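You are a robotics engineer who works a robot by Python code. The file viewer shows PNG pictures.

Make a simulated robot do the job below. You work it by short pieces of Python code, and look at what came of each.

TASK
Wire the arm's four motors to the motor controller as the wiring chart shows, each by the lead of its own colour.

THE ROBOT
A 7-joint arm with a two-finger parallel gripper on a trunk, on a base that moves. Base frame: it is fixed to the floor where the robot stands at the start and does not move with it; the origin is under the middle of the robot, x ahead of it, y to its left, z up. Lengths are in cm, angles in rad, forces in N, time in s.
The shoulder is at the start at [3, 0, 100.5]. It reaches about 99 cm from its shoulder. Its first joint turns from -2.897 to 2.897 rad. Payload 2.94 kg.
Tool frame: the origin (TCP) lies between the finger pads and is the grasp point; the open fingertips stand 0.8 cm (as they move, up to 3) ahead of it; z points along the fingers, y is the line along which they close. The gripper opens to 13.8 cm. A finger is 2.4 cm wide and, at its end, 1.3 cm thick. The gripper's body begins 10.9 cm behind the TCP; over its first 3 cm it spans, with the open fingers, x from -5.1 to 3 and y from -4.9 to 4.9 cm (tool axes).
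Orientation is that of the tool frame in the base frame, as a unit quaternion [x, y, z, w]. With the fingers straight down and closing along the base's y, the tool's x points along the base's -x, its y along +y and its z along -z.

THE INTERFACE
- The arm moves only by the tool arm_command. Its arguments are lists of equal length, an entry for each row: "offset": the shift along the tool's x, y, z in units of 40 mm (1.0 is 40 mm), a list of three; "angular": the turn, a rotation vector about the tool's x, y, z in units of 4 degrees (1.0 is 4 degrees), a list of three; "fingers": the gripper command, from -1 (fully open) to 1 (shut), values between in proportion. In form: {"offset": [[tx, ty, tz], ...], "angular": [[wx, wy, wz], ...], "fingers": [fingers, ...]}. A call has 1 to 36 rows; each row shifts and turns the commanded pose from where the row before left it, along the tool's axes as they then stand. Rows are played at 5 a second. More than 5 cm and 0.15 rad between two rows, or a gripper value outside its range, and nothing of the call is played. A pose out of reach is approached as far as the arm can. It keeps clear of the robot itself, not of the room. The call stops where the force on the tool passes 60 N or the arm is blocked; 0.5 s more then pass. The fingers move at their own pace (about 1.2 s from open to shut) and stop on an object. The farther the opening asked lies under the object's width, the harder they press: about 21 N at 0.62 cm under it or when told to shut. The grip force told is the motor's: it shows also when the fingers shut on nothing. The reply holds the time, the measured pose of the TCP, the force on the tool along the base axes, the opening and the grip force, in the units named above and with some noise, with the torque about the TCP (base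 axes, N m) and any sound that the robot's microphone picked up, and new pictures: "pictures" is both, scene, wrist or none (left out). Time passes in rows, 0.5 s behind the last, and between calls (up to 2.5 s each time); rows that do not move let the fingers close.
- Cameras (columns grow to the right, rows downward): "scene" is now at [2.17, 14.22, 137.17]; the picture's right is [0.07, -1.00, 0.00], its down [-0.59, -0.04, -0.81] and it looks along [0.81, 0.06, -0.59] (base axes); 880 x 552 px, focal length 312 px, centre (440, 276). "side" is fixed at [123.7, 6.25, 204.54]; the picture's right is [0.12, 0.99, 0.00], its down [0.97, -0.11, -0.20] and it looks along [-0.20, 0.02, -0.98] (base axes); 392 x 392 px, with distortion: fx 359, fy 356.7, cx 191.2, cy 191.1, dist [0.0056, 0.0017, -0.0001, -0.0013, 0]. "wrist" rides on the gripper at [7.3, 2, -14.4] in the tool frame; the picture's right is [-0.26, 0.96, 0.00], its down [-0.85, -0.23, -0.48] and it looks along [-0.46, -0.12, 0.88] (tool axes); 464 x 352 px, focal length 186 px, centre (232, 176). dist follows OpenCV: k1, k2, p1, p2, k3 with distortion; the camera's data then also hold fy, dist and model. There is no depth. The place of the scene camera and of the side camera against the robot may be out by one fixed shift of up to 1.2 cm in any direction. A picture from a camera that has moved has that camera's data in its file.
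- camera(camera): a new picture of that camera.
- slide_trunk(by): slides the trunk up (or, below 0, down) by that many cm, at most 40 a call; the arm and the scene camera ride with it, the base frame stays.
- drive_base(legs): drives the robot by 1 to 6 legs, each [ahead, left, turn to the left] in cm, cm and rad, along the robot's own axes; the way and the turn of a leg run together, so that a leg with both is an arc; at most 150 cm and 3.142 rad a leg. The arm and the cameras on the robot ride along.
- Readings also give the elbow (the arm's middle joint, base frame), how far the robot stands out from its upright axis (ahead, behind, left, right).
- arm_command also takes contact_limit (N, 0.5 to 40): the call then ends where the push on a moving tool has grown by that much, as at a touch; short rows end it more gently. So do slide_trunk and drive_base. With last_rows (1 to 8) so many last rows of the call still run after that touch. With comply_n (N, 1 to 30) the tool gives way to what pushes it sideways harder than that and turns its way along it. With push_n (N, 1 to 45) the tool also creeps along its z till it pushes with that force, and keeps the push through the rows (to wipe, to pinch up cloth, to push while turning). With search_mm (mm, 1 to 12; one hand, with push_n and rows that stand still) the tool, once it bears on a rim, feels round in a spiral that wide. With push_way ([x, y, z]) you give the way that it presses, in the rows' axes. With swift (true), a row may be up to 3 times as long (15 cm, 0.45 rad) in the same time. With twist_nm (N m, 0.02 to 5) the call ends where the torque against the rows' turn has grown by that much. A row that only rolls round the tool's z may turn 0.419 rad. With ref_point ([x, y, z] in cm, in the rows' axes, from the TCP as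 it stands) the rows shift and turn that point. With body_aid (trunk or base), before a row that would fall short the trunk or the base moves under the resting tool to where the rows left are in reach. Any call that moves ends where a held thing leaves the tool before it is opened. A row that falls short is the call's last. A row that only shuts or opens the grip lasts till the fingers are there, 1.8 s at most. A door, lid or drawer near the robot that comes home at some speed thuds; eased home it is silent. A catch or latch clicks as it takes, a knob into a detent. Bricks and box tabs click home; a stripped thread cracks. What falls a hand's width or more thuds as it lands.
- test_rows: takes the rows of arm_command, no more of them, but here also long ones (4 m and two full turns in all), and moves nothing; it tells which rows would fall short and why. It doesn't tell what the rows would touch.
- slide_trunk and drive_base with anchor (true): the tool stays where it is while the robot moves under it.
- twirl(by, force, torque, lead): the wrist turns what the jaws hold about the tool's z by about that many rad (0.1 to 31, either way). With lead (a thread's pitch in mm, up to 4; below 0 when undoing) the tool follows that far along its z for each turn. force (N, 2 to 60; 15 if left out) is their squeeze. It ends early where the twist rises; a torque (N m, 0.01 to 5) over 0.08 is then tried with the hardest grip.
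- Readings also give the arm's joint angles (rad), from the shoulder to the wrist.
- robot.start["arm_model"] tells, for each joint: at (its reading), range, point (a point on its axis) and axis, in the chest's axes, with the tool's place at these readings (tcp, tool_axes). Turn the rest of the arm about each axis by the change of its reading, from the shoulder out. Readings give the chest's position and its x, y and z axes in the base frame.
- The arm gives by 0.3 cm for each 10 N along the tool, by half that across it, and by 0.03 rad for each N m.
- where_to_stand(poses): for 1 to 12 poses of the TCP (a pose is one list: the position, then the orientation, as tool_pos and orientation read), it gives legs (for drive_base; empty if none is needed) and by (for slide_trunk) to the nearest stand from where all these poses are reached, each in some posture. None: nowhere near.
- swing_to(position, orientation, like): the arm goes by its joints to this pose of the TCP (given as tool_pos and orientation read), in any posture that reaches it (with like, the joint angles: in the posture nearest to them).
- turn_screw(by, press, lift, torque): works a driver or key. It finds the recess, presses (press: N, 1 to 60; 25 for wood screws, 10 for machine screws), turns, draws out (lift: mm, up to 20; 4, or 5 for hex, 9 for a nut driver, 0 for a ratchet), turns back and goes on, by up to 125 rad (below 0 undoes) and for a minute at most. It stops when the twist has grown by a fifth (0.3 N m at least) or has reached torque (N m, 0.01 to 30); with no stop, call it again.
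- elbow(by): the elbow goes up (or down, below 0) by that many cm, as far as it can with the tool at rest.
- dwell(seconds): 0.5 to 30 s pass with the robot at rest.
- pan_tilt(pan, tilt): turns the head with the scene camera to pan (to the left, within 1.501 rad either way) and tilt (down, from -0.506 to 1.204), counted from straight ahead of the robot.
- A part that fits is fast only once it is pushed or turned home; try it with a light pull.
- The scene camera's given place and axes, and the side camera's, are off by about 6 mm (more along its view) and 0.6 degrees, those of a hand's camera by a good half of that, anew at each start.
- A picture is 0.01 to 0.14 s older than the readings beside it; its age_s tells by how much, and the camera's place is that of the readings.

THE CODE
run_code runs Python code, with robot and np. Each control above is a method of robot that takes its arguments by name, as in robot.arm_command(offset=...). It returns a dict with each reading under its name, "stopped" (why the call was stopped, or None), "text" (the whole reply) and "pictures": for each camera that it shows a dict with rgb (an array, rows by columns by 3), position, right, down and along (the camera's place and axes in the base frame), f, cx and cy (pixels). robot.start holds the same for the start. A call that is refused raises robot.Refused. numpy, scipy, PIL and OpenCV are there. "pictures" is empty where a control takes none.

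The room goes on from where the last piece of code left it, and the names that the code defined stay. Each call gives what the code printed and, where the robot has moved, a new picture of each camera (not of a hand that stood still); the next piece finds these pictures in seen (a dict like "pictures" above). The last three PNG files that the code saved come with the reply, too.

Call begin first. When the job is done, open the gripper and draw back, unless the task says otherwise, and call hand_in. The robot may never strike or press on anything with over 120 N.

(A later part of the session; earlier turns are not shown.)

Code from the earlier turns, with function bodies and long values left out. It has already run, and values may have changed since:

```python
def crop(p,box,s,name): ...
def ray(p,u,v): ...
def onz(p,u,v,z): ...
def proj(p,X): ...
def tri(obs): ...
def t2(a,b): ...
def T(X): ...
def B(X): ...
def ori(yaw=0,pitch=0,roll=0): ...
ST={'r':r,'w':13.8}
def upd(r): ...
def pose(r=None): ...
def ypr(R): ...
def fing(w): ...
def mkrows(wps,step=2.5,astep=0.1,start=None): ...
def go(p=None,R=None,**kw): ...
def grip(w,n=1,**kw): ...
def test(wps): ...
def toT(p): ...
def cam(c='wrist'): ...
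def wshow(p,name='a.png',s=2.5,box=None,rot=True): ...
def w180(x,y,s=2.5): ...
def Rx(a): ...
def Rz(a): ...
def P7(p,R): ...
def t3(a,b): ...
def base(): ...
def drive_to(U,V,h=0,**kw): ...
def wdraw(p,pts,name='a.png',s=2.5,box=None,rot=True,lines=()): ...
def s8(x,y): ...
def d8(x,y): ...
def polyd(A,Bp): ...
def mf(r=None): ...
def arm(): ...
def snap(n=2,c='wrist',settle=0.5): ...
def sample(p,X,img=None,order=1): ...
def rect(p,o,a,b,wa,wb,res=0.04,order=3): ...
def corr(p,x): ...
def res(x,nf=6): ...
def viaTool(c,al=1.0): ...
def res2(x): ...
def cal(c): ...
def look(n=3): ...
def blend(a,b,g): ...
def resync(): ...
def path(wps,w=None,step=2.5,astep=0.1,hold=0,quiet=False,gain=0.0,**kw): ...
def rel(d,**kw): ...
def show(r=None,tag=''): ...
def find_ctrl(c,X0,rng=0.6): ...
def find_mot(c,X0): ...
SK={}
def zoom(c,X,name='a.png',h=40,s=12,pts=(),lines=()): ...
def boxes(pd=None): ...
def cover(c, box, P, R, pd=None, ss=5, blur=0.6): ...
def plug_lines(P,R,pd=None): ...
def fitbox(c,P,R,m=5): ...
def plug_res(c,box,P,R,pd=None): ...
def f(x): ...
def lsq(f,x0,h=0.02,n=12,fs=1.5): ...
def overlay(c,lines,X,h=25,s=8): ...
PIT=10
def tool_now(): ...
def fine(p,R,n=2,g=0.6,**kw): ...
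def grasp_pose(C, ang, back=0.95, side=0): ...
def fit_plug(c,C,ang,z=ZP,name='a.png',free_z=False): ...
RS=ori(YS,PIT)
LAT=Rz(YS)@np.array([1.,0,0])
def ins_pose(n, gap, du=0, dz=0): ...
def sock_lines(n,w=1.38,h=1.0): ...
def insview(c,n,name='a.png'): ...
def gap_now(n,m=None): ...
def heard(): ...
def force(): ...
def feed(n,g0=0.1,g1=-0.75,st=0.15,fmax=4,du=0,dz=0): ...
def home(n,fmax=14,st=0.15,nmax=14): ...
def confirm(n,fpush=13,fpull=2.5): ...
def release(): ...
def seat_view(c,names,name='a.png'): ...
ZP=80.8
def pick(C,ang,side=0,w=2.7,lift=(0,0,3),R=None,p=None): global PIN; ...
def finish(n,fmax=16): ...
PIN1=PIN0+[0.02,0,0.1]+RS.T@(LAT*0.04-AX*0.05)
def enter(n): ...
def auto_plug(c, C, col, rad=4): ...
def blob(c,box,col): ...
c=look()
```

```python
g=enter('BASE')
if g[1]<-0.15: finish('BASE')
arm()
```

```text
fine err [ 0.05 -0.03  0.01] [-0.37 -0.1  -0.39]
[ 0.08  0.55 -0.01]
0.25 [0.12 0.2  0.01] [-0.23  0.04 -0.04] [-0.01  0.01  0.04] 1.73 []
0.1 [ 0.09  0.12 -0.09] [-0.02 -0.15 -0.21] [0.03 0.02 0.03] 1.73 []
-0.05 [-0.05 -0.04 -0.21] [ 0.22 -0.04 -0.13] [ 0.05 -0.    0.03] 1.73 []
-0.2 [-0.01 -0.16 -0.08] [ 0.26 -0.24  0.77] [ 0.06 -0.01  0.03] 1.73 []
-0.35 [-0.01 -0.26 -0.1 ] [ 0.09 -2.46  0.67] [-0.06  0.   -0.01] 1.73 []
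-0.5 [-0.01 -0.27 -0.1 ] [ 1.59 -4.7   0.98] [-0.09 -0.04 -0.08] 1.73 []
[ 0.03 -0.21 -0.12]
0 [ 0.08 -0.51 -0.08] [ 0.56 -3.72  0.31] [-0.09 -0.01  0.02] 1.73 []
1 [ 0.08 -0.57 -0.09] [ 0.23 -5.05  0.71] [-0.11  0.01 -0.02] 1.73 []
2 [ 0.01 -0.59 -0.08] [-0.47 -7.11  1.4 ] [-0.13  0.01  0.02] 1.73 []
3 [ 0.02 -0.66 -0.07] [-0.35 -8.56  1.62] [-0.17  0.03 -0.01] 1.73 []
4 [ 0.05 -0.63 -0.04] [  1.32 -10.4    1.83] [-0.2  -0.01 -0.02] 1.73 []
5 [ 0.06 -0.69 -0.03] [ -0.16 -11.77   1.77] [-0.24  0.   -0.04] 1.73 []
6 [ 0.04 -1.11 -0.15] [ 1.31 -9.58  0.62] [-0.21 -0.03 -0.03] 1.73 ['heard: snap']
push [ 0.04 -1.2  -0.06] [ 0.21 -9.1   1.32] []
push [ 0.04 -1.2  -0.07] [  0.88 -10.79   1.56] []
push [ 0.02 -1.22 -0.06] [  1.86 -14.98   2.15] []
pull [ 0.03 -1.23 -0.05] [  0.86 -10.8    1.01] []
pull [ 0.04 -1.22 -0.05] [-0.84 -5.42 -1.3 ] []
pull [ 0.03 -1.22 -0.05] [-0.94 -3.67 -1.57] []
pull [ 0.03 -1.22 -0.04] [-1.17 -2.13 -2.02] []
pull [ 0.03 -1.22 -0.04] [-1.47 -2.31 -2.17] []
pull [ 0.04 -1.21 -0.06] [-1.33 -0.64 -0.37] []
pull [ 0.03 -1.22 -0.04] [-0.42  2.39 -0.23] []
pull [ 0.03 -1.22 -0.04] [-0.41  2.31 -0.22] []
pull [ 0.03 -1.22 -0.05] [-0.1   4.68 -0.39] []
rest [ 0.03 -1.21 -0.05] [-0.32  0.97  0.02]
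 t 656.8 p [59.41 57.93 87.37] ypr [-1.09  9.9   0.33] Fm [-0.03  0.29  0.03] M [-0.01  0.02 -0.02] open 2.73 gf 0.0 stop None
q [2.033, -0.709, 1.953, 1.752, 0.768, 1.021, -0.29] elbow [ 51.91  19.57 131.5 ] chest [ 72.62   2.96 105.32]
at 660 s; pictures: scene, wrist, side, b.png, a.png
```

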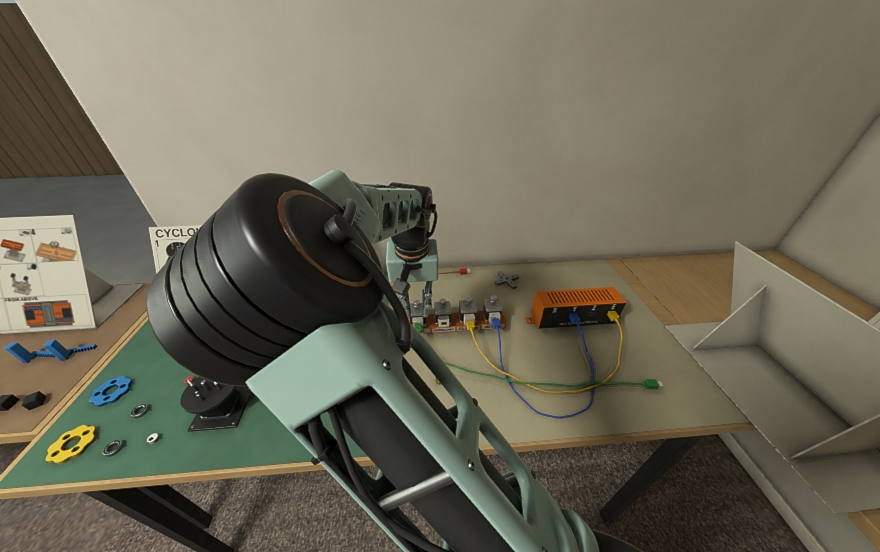

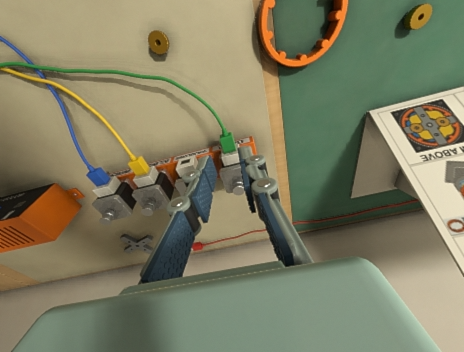

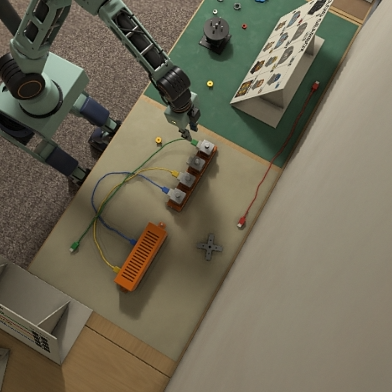

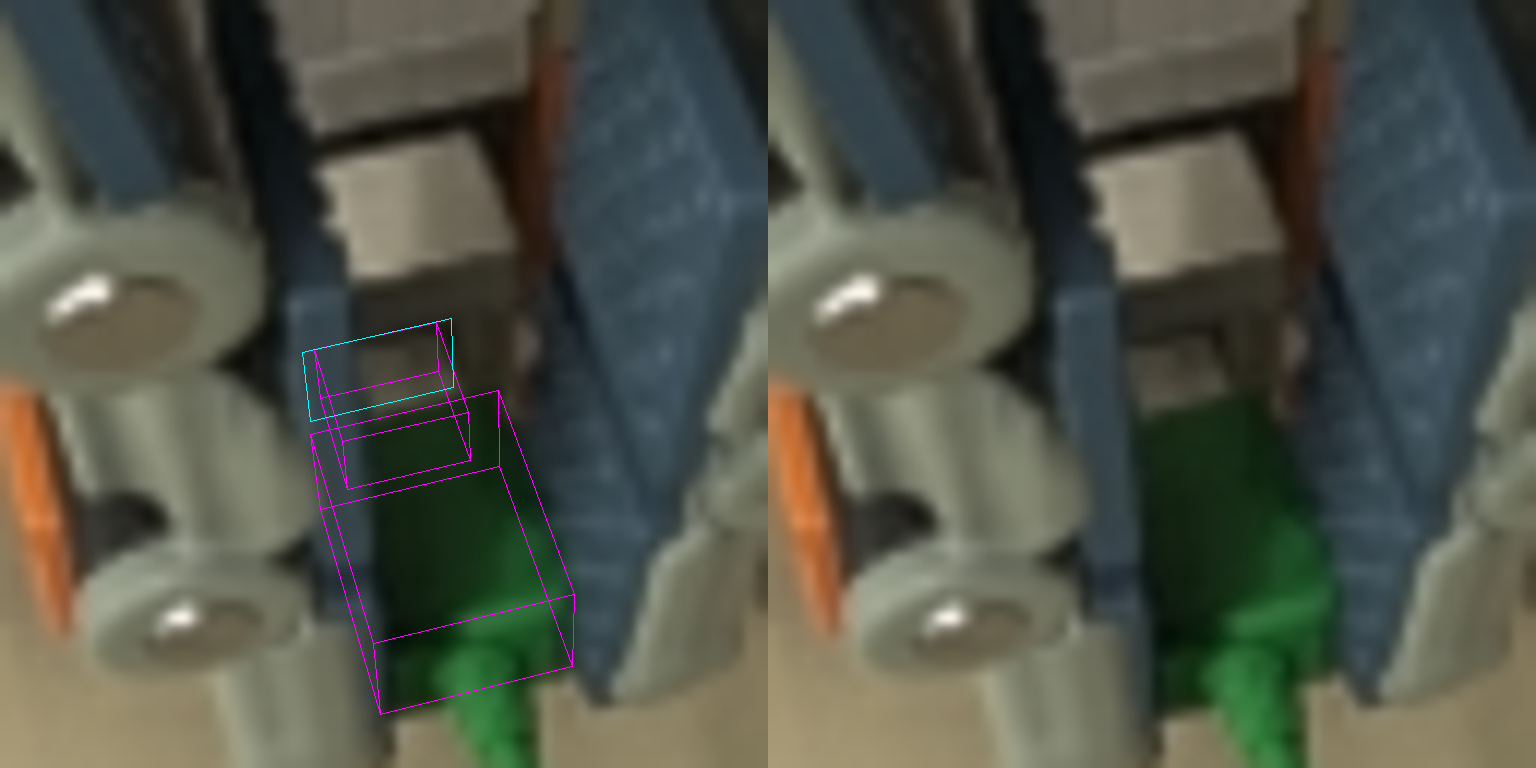

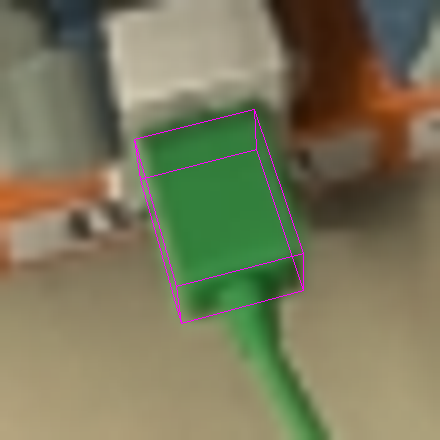

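```python
path([([64,56,108],ori(0,PIT)),([80,50,116],ori(-10,15))]);arm()
def swing(p,R,like):
    P=P7(p,R)
    r=upd(robot.swing_to(position=P[:3],orientation=P[3:],like=like));resync();show();arm()
try: swing([88,46,114],ori(-30,15),[0.3,0.1,0,1.7,0,1.1,0.3])
except robot.Refused as e: print('refused',e)
```

```text
t 663.1 p [ 79.88  50.15 115.74] ypr [-10.36  14.72   0.3 ] F [-0.06  0.08  0.9 ] M [0.01 0.01 0.02] open 2.73 gf 0.0 stop None
    err [-0.12  0.15 -0.26] [-0.23  0.33 -0.28]
q [1.822, -0.298, 1.368, 1.665, 0.374, 1.297, -0.3] elbow [ 63.97  11.69 139.72] chest [ 72.6    2.98 105.31]
 t 666.7 p [ 88.02  46.   113.91] ypr [-30.14  14.83   0.16] F [-0.22 -0.04 -0.3 ] M [ 0.02 -0.01  0.  ] open 2.73 gf 0.1 stop None
q [0.333, -0.068, -0.003, 1.768, -0.052, 1.189, 0.204] elbow [ 72.89   6.85 141.26] chest [ 72.61   2.95 105.32]
at 667 s; pictures: scene, wrist, side
```

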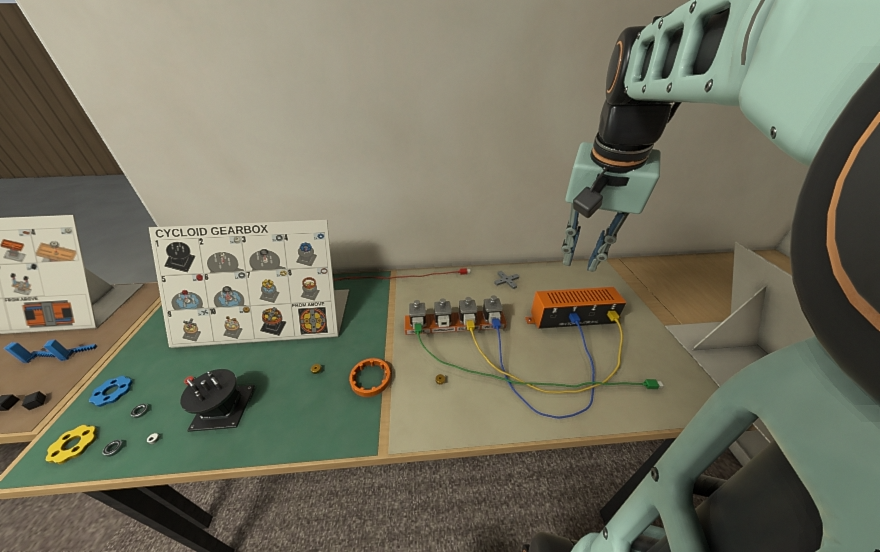

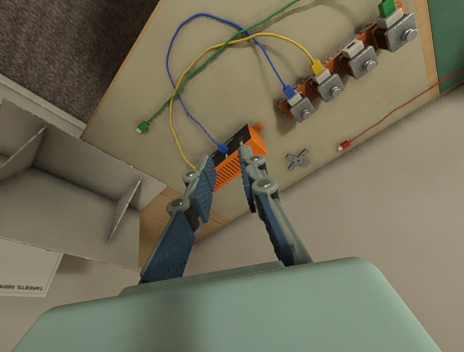

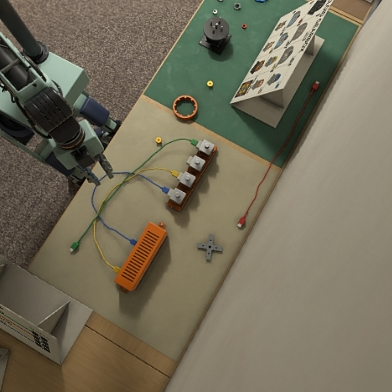

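```python
r=drive_to(81,1,anchor=True);resync()
Ds=cam('side');C=onz(Ds,74.7,246,81.2)+[0.3,0.2,0];ang=-12;print(C)
p,R=grasp_pose(C,ang)
wps=[(p+[0,0,12],R)]
test(wps+[(p,R)])
path(wps,gain=0.5);fine(p+[0,0,7],R,n=1);arm()
c=look();wshow(c,'b.png')
C=auto_plug(c,C,'g');C,ang=fit_plug(c,C,ang,z=ZP)
```

```text
t 669.0 p [ 87.66  46.02 114.  ] ypr [-30.24  14.81   0.06] F [-0.12 -1.2   0.1 ] M [-0.01 -0.03  0.02] open 2.73 gf 0.1 stop None
base [80.73  0.52  0.01] [-27.3, 18.1]
[110.44  40.36  81.2 ]
every row is in reach
 t 672.1 p [109.61  40.6   95.43] ypr [-101.83    9.86    0.11] F [ 0.7  -0.11  0.5 ] M [ 0.05 -0.02  0.02] open 2.73 gf 0.0 stop None
    err [0.1  0.05 0.  ] [0.13 0.11 0.19]
fine err [-0.01  0.01 -0.05] [-0.03  0.06  0.2 ]
q [0.443, 0.372, -0.157, 1.92, -0.147, 0.796, 1.293] elbow [ 87.94  18.18 137.48] chest [ 80.66   0.79 105.18]
plug [110.65  40.47  80.8 ] -8.4
at 675 s; pictures: scene, wrist, side, b.png, a.png
```

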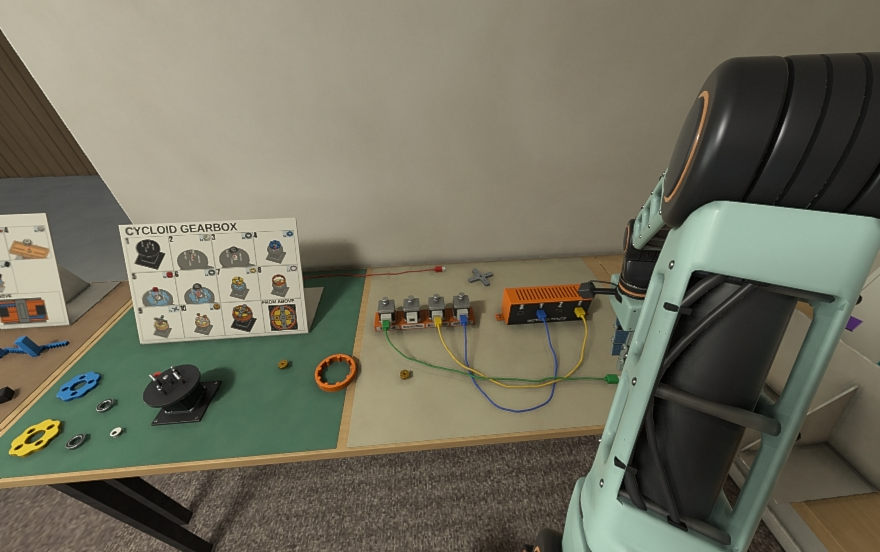

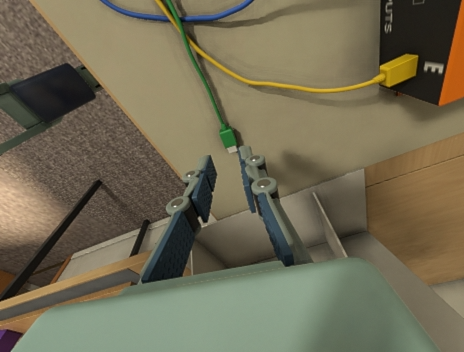

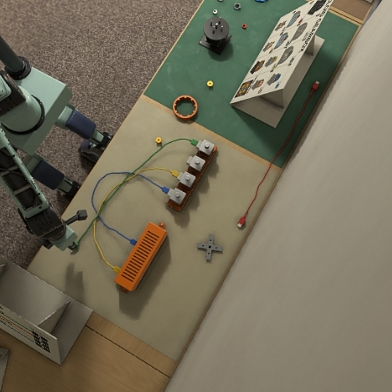

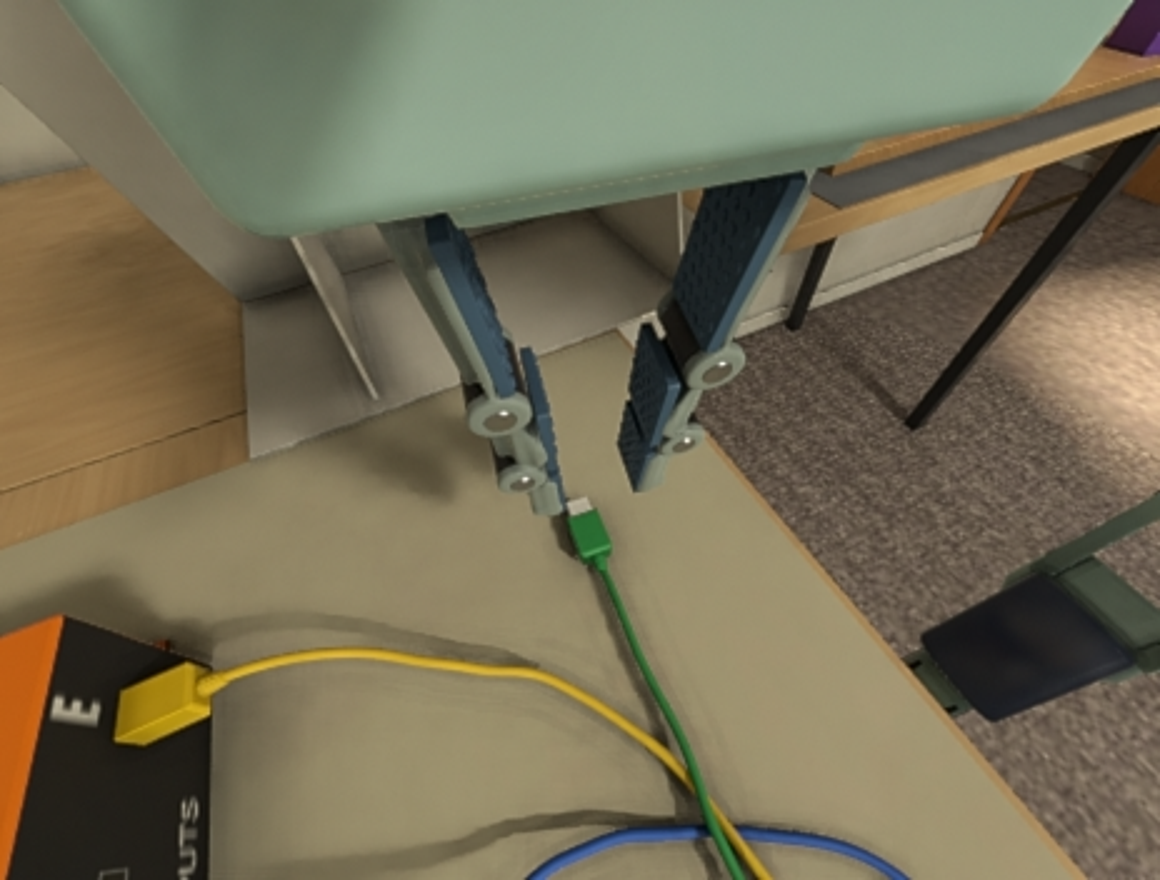

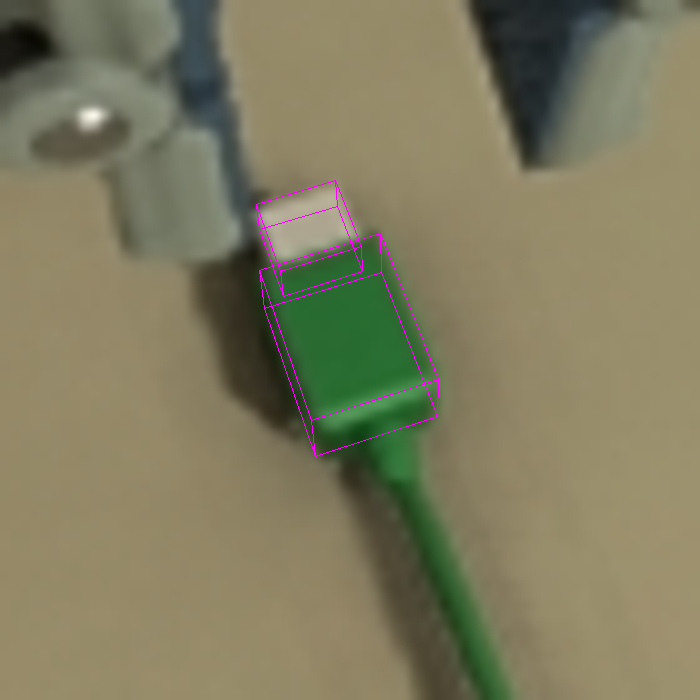

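```python
h=pick(C,ang,lift=(-1.5,0.5,3.5))
if h is not None and 1.6<ST['r']['opening']<1.8:
    PIN=PIN1.copy()
    path([([104,45,93],ori(-75,PIT)),([104,52,93],ori(-30,PIT)),([104.9,54.3,91.5],RS)],step=0.8,astep=0.06)
    fine(ins_pose('Z',1.2),RS,n=2,step=0.5,contact_limit=5)
    arm()
    c=look();insview(c,'Z','b.png')
```

```text
fine err [0.06 0.05 0.03] [-0.07  0.08 -0.1 ]
fine err [-0.02 -0.08  0.06] [0.41 0.07 0.32]
 t 683.8 p [109.73  40.46  83.4 ] ypr [-98.25   9.86   0.42] Fm [-0.09  0.16 -0.09] M [-0.02 -0.    0.02] open 1.9 gf 0.1 stop None
 t 685.0 p [109.73  40.46  83.41] ypr [-98.25   9.86   0.42] Fm [-0.2   0.    0.11] M [ 0.02  0.02 -0.04] open 1.72 gf 21.2 stop None
tool at grasp [109.69  40.48  83.42]
 t 687.4 p [108.32  41.1   86.95] ypr [-98.25   9.86   0.42] F [-0.51  0.87 -0.4 ] M [0.   0.   0.01] open 1.72 gf 21.1 stop None
    err [ 0.11 -0.01  0.02] [0.43 0.08 0.26]
 t 695.0 p [104.78  54.19  91.64] ypr [-0.82 10.05  0.1 ] F [-1.08 -0.04  0.2 ] M [-0.02 -0.    0.  ] open 1.72 gf 20.8 stop None
    err [-0.12 -0.11  0.14] [ 0.06  0.1  -0.05]
fine err [ 0.08 -0.04  0.01] [ 0.14 -0.08 -0.11]
q [0.717, 0.606, 0.319, 1.66, -0.154, 0.745, -0.344] elbow [ 95.19  22.11 132.95] chest [ 80.66   0.79 105.16]
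at 700 s; pictures: scene, wrist, side, a.png, b.png
```

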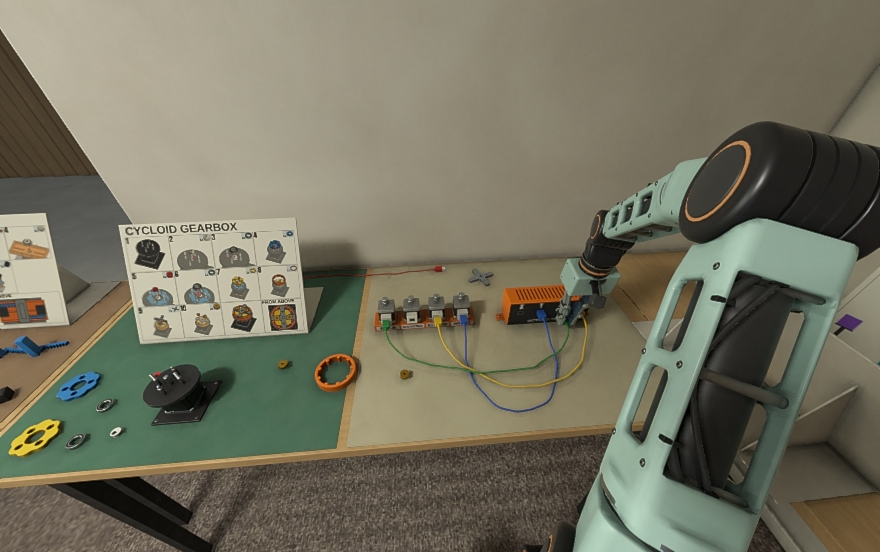

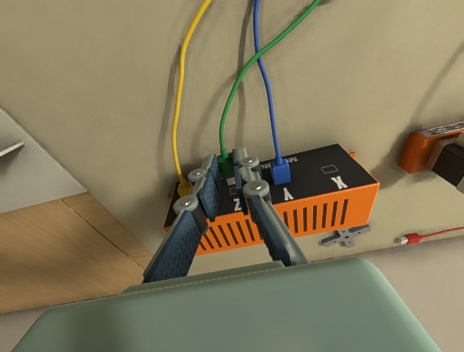

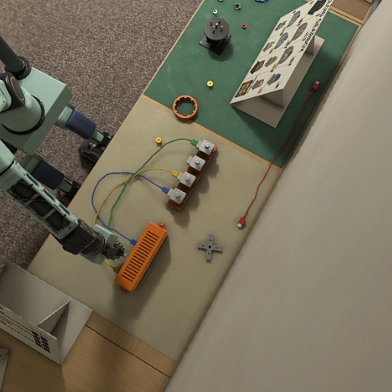

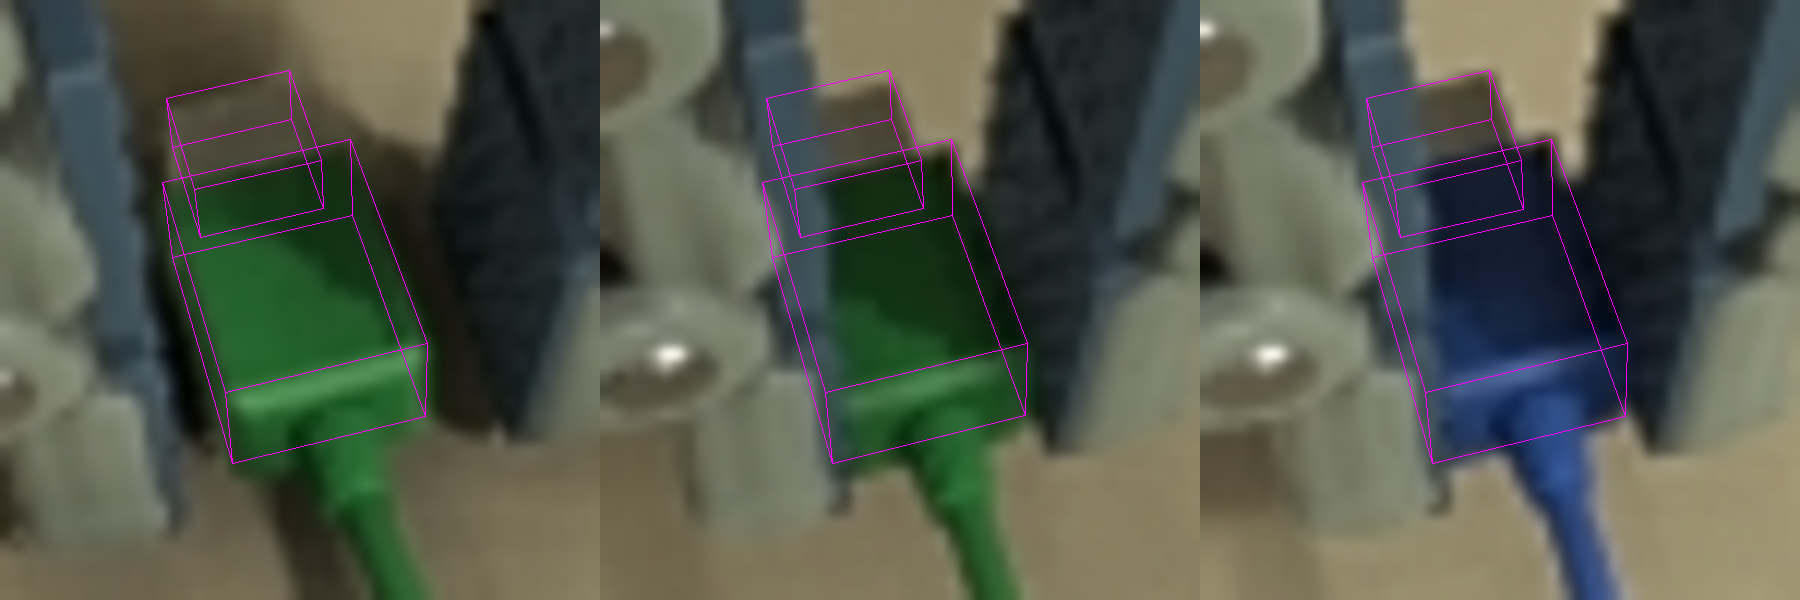

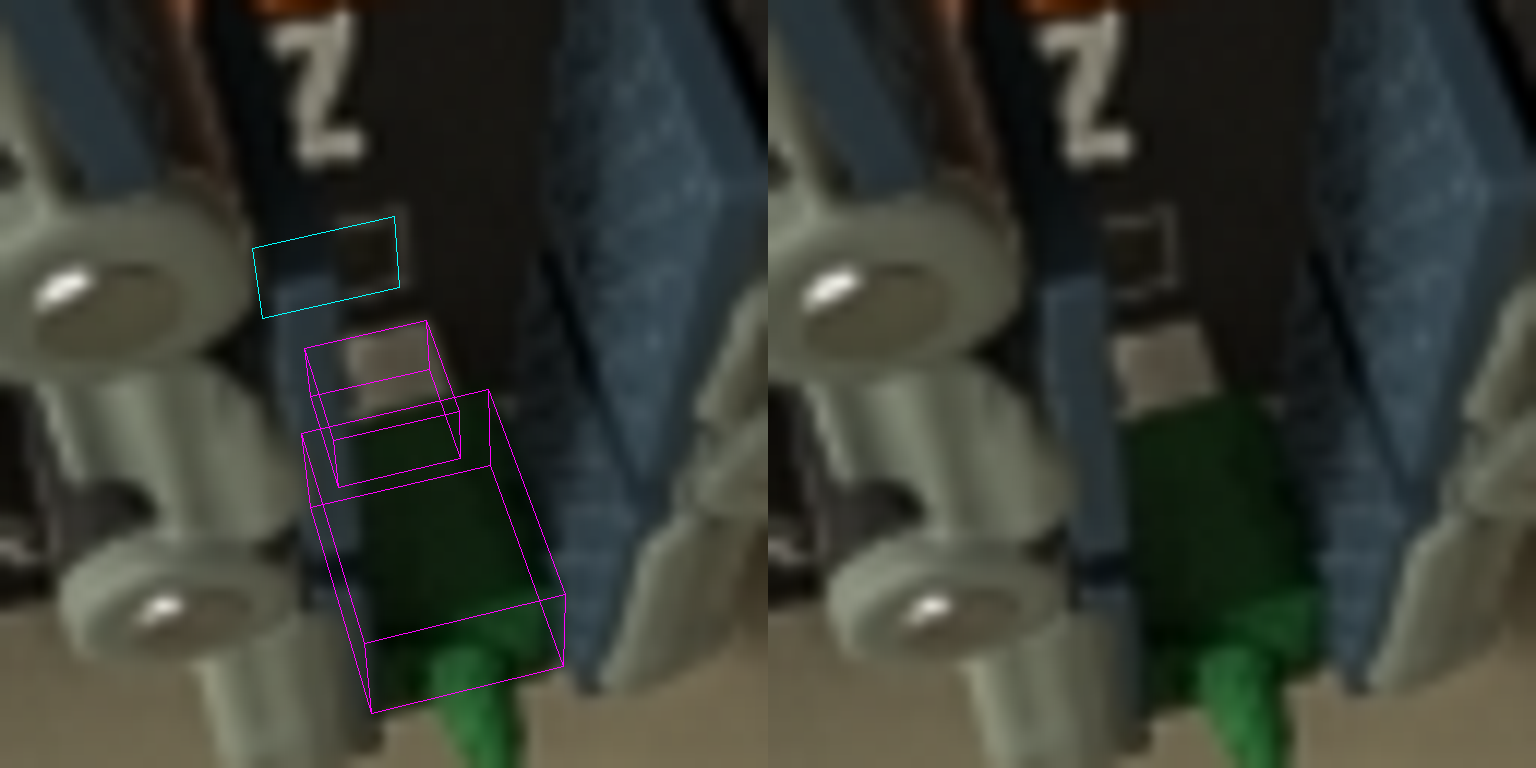

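```python
SK['Z']=SK['Z']+LAT*0.05
g=enter('Z')
if g[1]<-0.18: finish('Z')
```

```text
fine err [-0.05 -0.03  0.1 ] [ 0.13 -0.09 -0.09]
[-0.04  0.52  0.1 ]
0.25 [-0.14  0.27  0.02] [-0.07 -0.32 -0.09] [0.03 0.04 0.  ] 1.72 []
0.1 [-0.05  0.17 -0.07] [-0.01 -0.12 -0.19] [0.03 0.01 0.  ] 1.72 []
-0.05 [-0.07 -0.15 -0.06] [-0.08 -0.18 -0.99] [-0.02 -0.01 -0.03] 1.72 []
-0.2 [-0.15 -0.12 -0.03] [-0.23 -1.89 -1.62] [-0.08  0.01 -0.01] 1.72 []
-0.35 [ 0.   -0.22  0.06] [-0.32 -3.91 -0.16] [-0.09  0.04  0.  ] 1.72 []
-0.5 [-0.04 -0.32  0.02] [-0.42 -3.95 -0.66] [-0.12 -0.02  0.02] 1.72 []
[-0.06 -0.37  0.01]
0 [-0.04 -0.39  0.02] [-0.32 -5.86  1.45] [-0.11  0.05 -0.02] 1.72 []
1 [ 0.   -0.52 -0.01] [ 0.85 -7.09  1.88] [-0.13 -0.02 -0.07] 1.72 []
2 [-0.09 -0.59  0.03] [ 0.29 -9.4   1.  ] [-0.2  -0.01 -0.05] 1.72 []
3 [-0.1  -0.61  0.03] [  0.76 -10.4    0.8 ] [-0.21 -0.02 -0.04] 1.72 []
4 [-0.09 -0.9  -0.17] [-0.78 -9.07  1.08] [-0.23  0.02 -0.02] 1.72 ['heard: snap']
push [-0.14 -1.09 -0.13] [-0.95 -9.28  0.64] []
push [-0.14 -1.1  -0.13] [ -1.3  -10.83   0.75] []
push [-0.14 -1.1  -0.13] [ -1.31 -11.5    0.67] []
push [-0.16 -1.09 -0.14] [ -1.52 -13.28   1.06] []
pull [-0.16 -1.1  -0.13] [ -0.99 -10.37   0.48] []
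pull [-0.16 -1.11 -0.12] [ 1.14 -5.23 -0.06] []
pull [-0.16 -1.11 -0.13] [ 0.25 -5.26  0.38] []
pull [-0.15 -1.11 -0.12] [ 0.62 -3.22  0.24] []
pull [-0.16 -1.1  -0.12] [ 0.35 -1.23 -3.  ] []
pull [-0.15 -1.11 -0.12] [-0.18  1.1  -1.17] []
pull [-0.16 -1.11 -0.12] [ 0.44  4.66 -3.01] []
rest [-0.15 -1.1  -0.12] [ 0.22  1.32 -1.49]
 t 725.9 p [104.81  57.3   87.35] ypr [-0.29 10.   -0.05] Fm [ 0.12  0.27 -0.29] M [-0.    0.02  0.02] open 2.71 gf 0.2 stop None
at 729 s; pictures: scene, wrist, side, b.png, a.png
```

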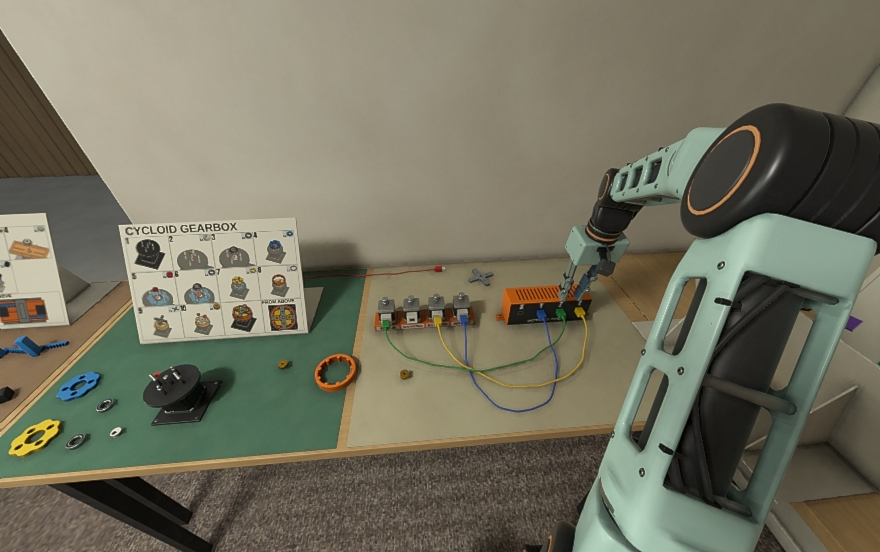

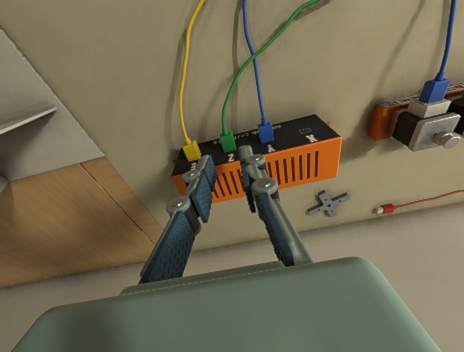

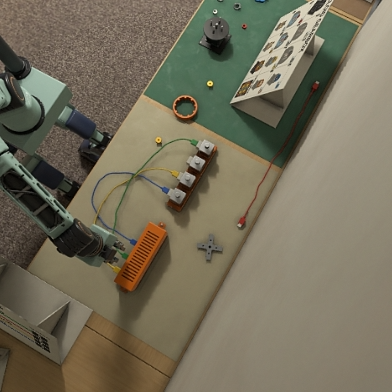

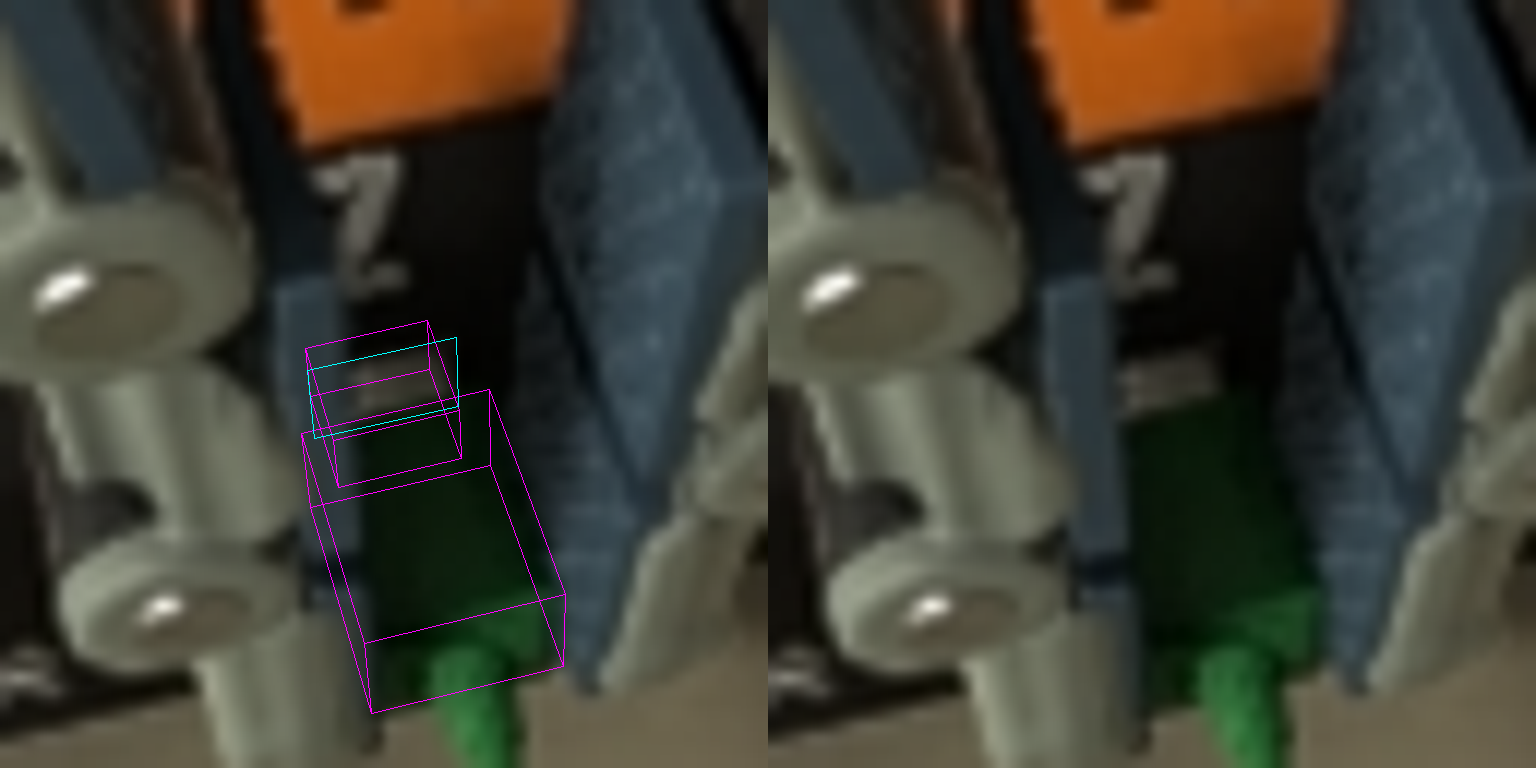

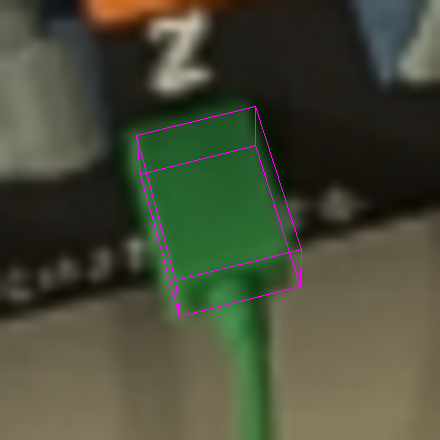

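```python
path([([100,56,104],ori(-20,PIT)),([80,62,104],ori(-80,5))])
r=drive_to(74,11.5,anchor=True);r=upd(robot.slide_trunk(by=3,anchor=True));resync();arm()
C=np.array([75.4,86.1,ZP]);ang=0
Rr=Rx(8)@ori(-90,0)
tipc=np.array([C[0]-0.1,C[1],80.27+0.47]);pr=tipc-2.85*Rr[:,2];print(pr)
wps=[([76,78,100],Rr),(pr-7*Rr[:,2]+[0,-1,0],Rr)]
if 'every row' in test(wps+[(pr,Rr)])['text']:
    path(wps[:1],gain=0.5);path(wps[1:],step=0.6,contact_limit=4);arm()
    c=look();wshow(c,'b.png')
    C=auto_plug(c,C,'r');C,ang=fit_plug(c,C,ang,z=ZP)
```

```text
t 732.6 p [ 80.04  62.11 103.85] ypr [-79.77   4.89  -0.29] F [-0.57  0.95  0.1 ] M [-0.    0.02  0.01] open 2.71 gf 0.0 stop None
    err [ 0.04  0.11 -0.15] [-0.31  0.06  0.21]
 t 735.7 p [ 80.29  61.85 103.93] ypr [-80.14   4.81   0.06] F [-0.03 -0.64  0.  ] M [-0.   -0.03  0.  ] open 2.71 gf 0.0 stop None
base [74.   11.47 -0.01] [-27.3, 18.1]
q [0.152, 0.29, 0.096, 1.689, -0.12, 1.147, 1.379] elbow [ 75.96  28.07 141.76] chest [ 74.09  11.67 108.16]
[75.3  85.7  83.56]
every row is in reach
 t 738.7 p [ 76.08  77.87 100.09] ypr [-90.08   0.31   7.94] F [ 0.65 -0.39  0.  ] M [-0.01 -0.01  0.01] open 2.71 gf 0.1 stop None
    err [ 0.08 -0.13  0.09] [-0.06 -0.31 -0.08]
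 t 743.7 p [75.37 83.65 90.53] ypr [-89.83  -0.18   8.02] F [ 0.04 -1.08 -0.4 ] M [-0.01  0.    0.02] open 2.71 gf 0.1 stop None
    err [ 0.07 -0.08  0.04] [0.02 0.18 0.17]
q [0.04, 0.951, 0.061, 0.972, -0.049, 1.079, 1.576] elbow [ 75.34  46.07 126.2 ] chest [ 74.09  11.65 108.15]
plug [75.29 86.34 80.8 ] 1.3
at 744 s; pictures: scene, wrist, side, b.png, a.png
```

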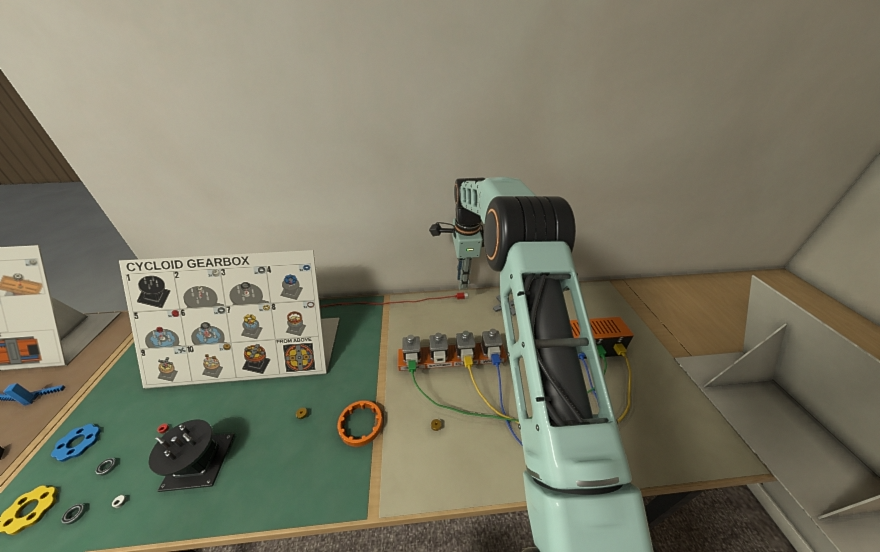

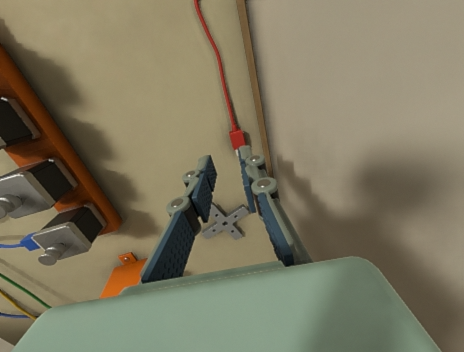

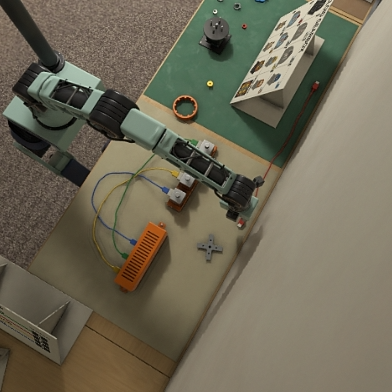

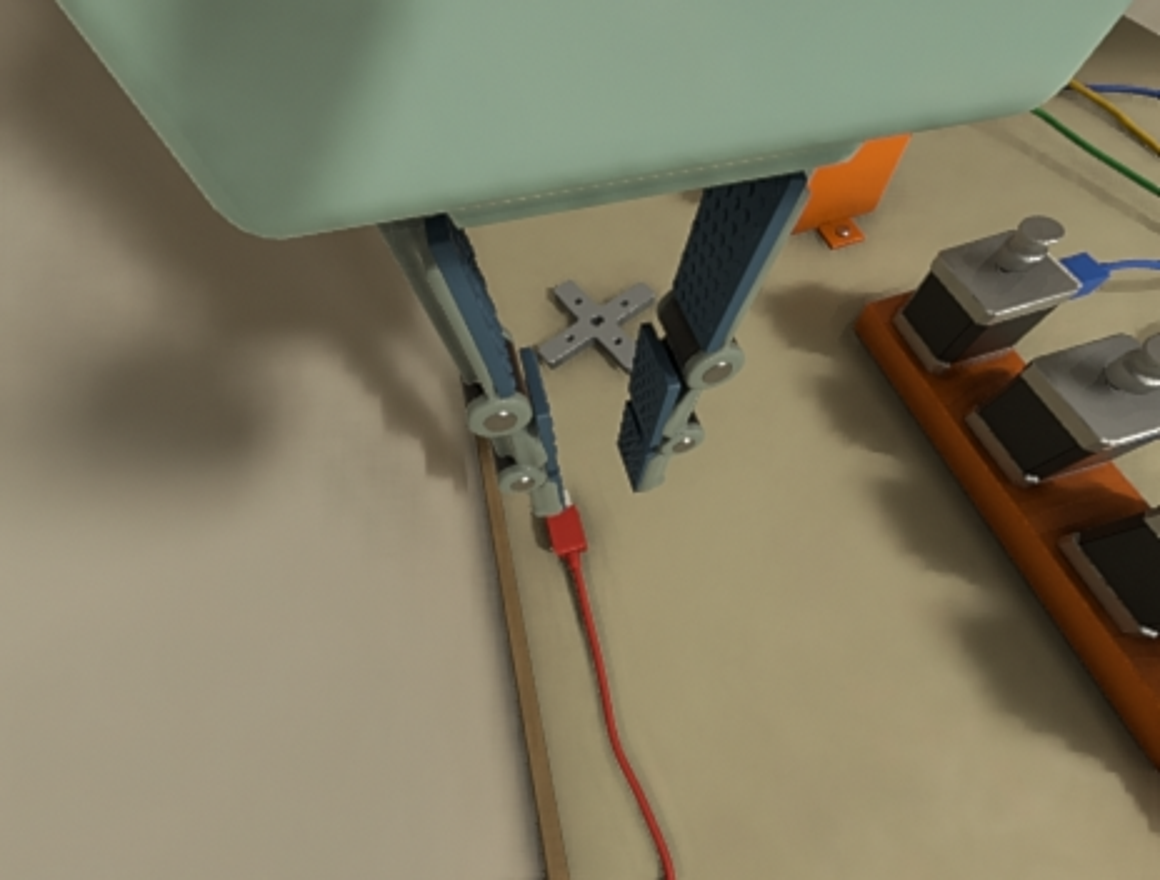

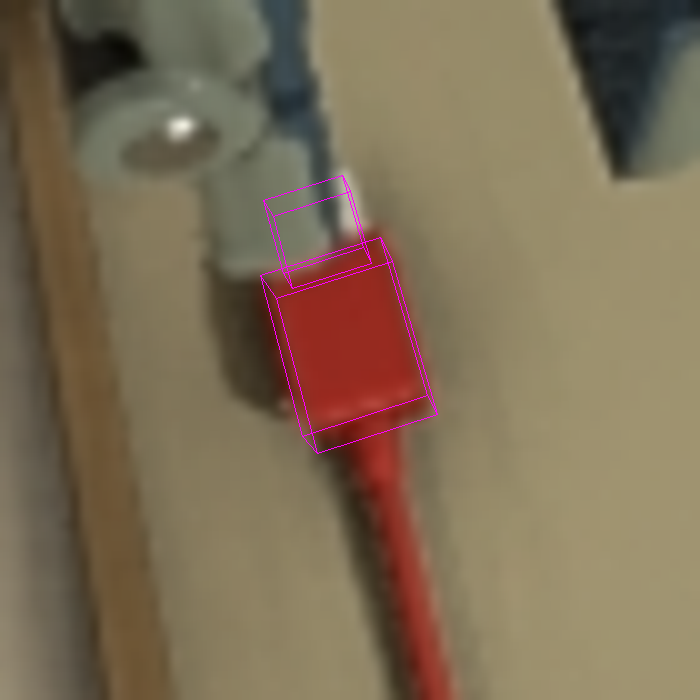

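```python
tipc=np.array([75.3,86.33,80.27+0.5]);pr=tipc-2.85*Rr[:,2]
fine(pr-2*Rr[:,2],Rr,n=1,step=0.5,contact_limit=4,w=2.6)
if not ST['r']['stopped']: fine(pr,Rr,n=1,step=0.3,contact_limit=3)
print(ST['r']['stopped'],force())
if not ST['r']['stopped']:
    grip(1.9,n=2);grip(0,n=4)
    rel([0,-0.3,1.0],step=0.4)
    c=look();wshow(c,'a.png',s=6,box=(160,90,310,230))
```

```text
fine err [-0.12  0.07 -0.08] [0.11 0.23 0.02]
fine err [ 0.   -0.11  0.02] [0.08 0.16 0.07]
None [-0.12  0.06 -0.52]
 t 752.6 p [75.28 85.79 83.6 ] ypr [-89.97   0.25   8.16] Fm [-0.07 -0.47  0.08] M [-0.01  0.01  0.  ] open 1.9 gf 0.1 stop None
 t 753.8 p [75.28 85.79 83.59] ypr [-89.97   0.25   8.16] Fm [-0.11  0.01  0.1 ] M [-0.04 -0.01  0.02] open 1.8 gf 21.0 stop None
 t 754.8 p [75.27 85.6  84.49] ypr [-89.97   0.28   8.05] F [ 0.24  0.18 -0.8 ] M [ 0.04 -0.02  0.02] open 1.8 gf 20.8 stop None
    err [-0.03 -0.03 -0.1 ] [ 0.05 -0.28  0.03]
at 755 s; pictures: scene, wrist, side, a.png
```

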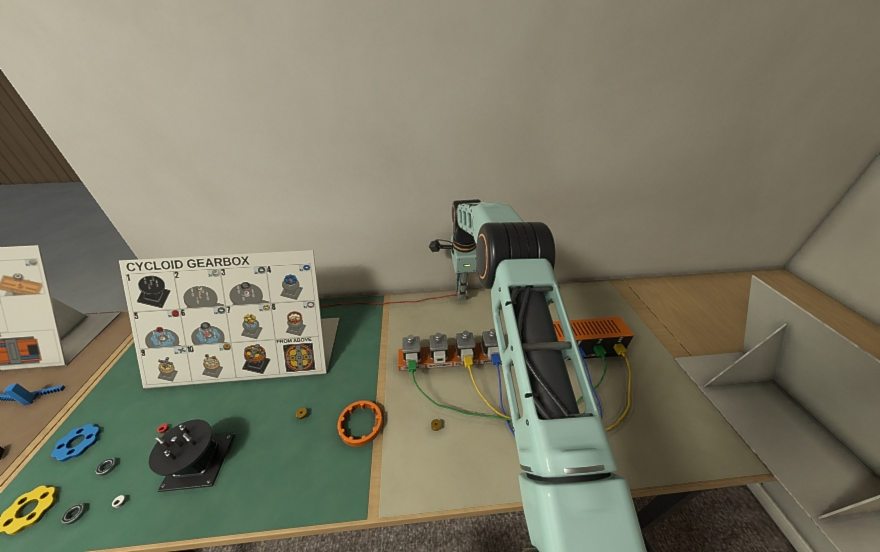

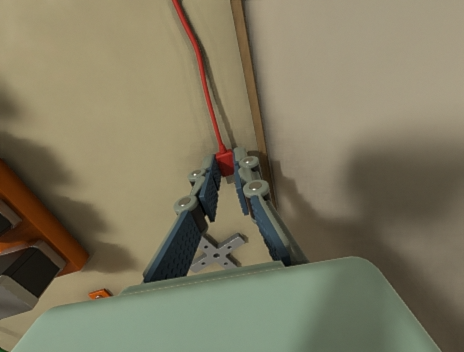

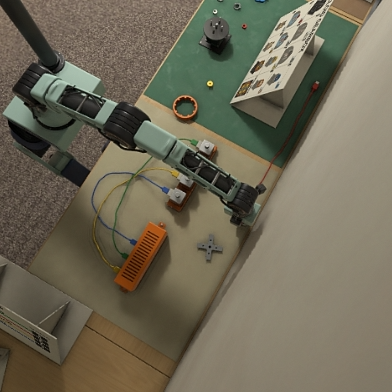

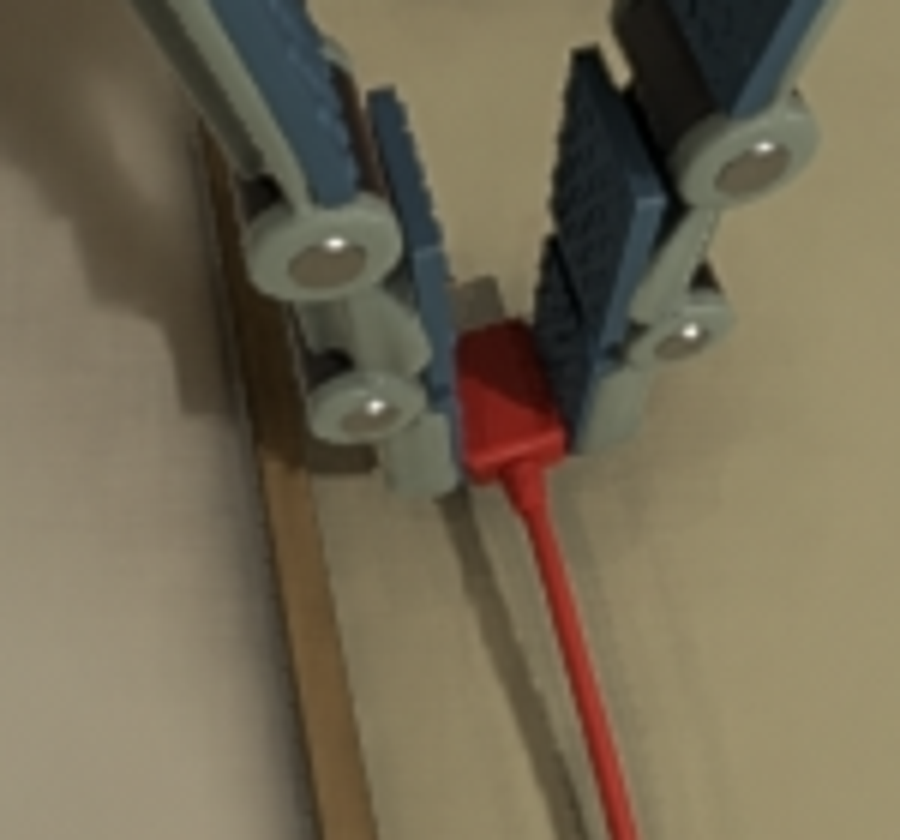

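```python
Rr2=Rz(-8)@Rr
go([76.5,78.6,84.5],Rr2,step=0.6)
go([76.5,78.6,83.72],Rr2,step=0.2,contact_limit=3)
grip(3.0,n=4);rel([0,0,3],quiet=True,step=0.8)
C=np.array([76.6,79,ZP]);ang=-8
p,R=grasp_pose(C,ang)
fine(p+[0,0,7],R,n=1,w=2.7);arm()
c=look();wshow(c,'b.png')
C=auto_plug(c,C,'r');C,ang=fit_plug(c,C,ang,z=ZP)
```

```text
t 758.0 p [76.31 78.52 84.42] ypr [-98.18   0.17   8.12] F [ 0.56 -0.09 -0.3 ] M [0.   0.03 0.  ] open 1.8 gf 21.1 stop None
    err [-0.19 -0.08 -0.08] [ 0.09 -0.19 -0.18]
 t 759.3 p [76.52 78.51 83.69] ypr [-98.03   0.12   7.96] F [ 0.51 -0.87  0.4 ] M [-0.02 -0.01  0.01] open 1.72 gf 21.5 stop None
    err [ 0.02 -0.09 -0.03] [-0.05 -0.11 -0.03]
 t 760.7 p [76.52 78.51 83.67] ypr [-98.03   0.12   7.96] Fm [ 0.09  0.29 -0.31] M [-0.02 -0.01 -0.04] open 2.96 gf 0.0 stop None
fine err [-0.    0.05 -0.04] [-0.21  0.13  0.05]
q [-0.073, 0.951, -0.038, 0.977, -0.145, 1.251, 1.801] elbow [ 72.03  45.69 126.43] chest [ 74.17  11.57 108.18]
plug [76.7  78.93 80.8 ] -9.1
at 765 s; pictures: scene, wrist, side, b.png, a.png
```

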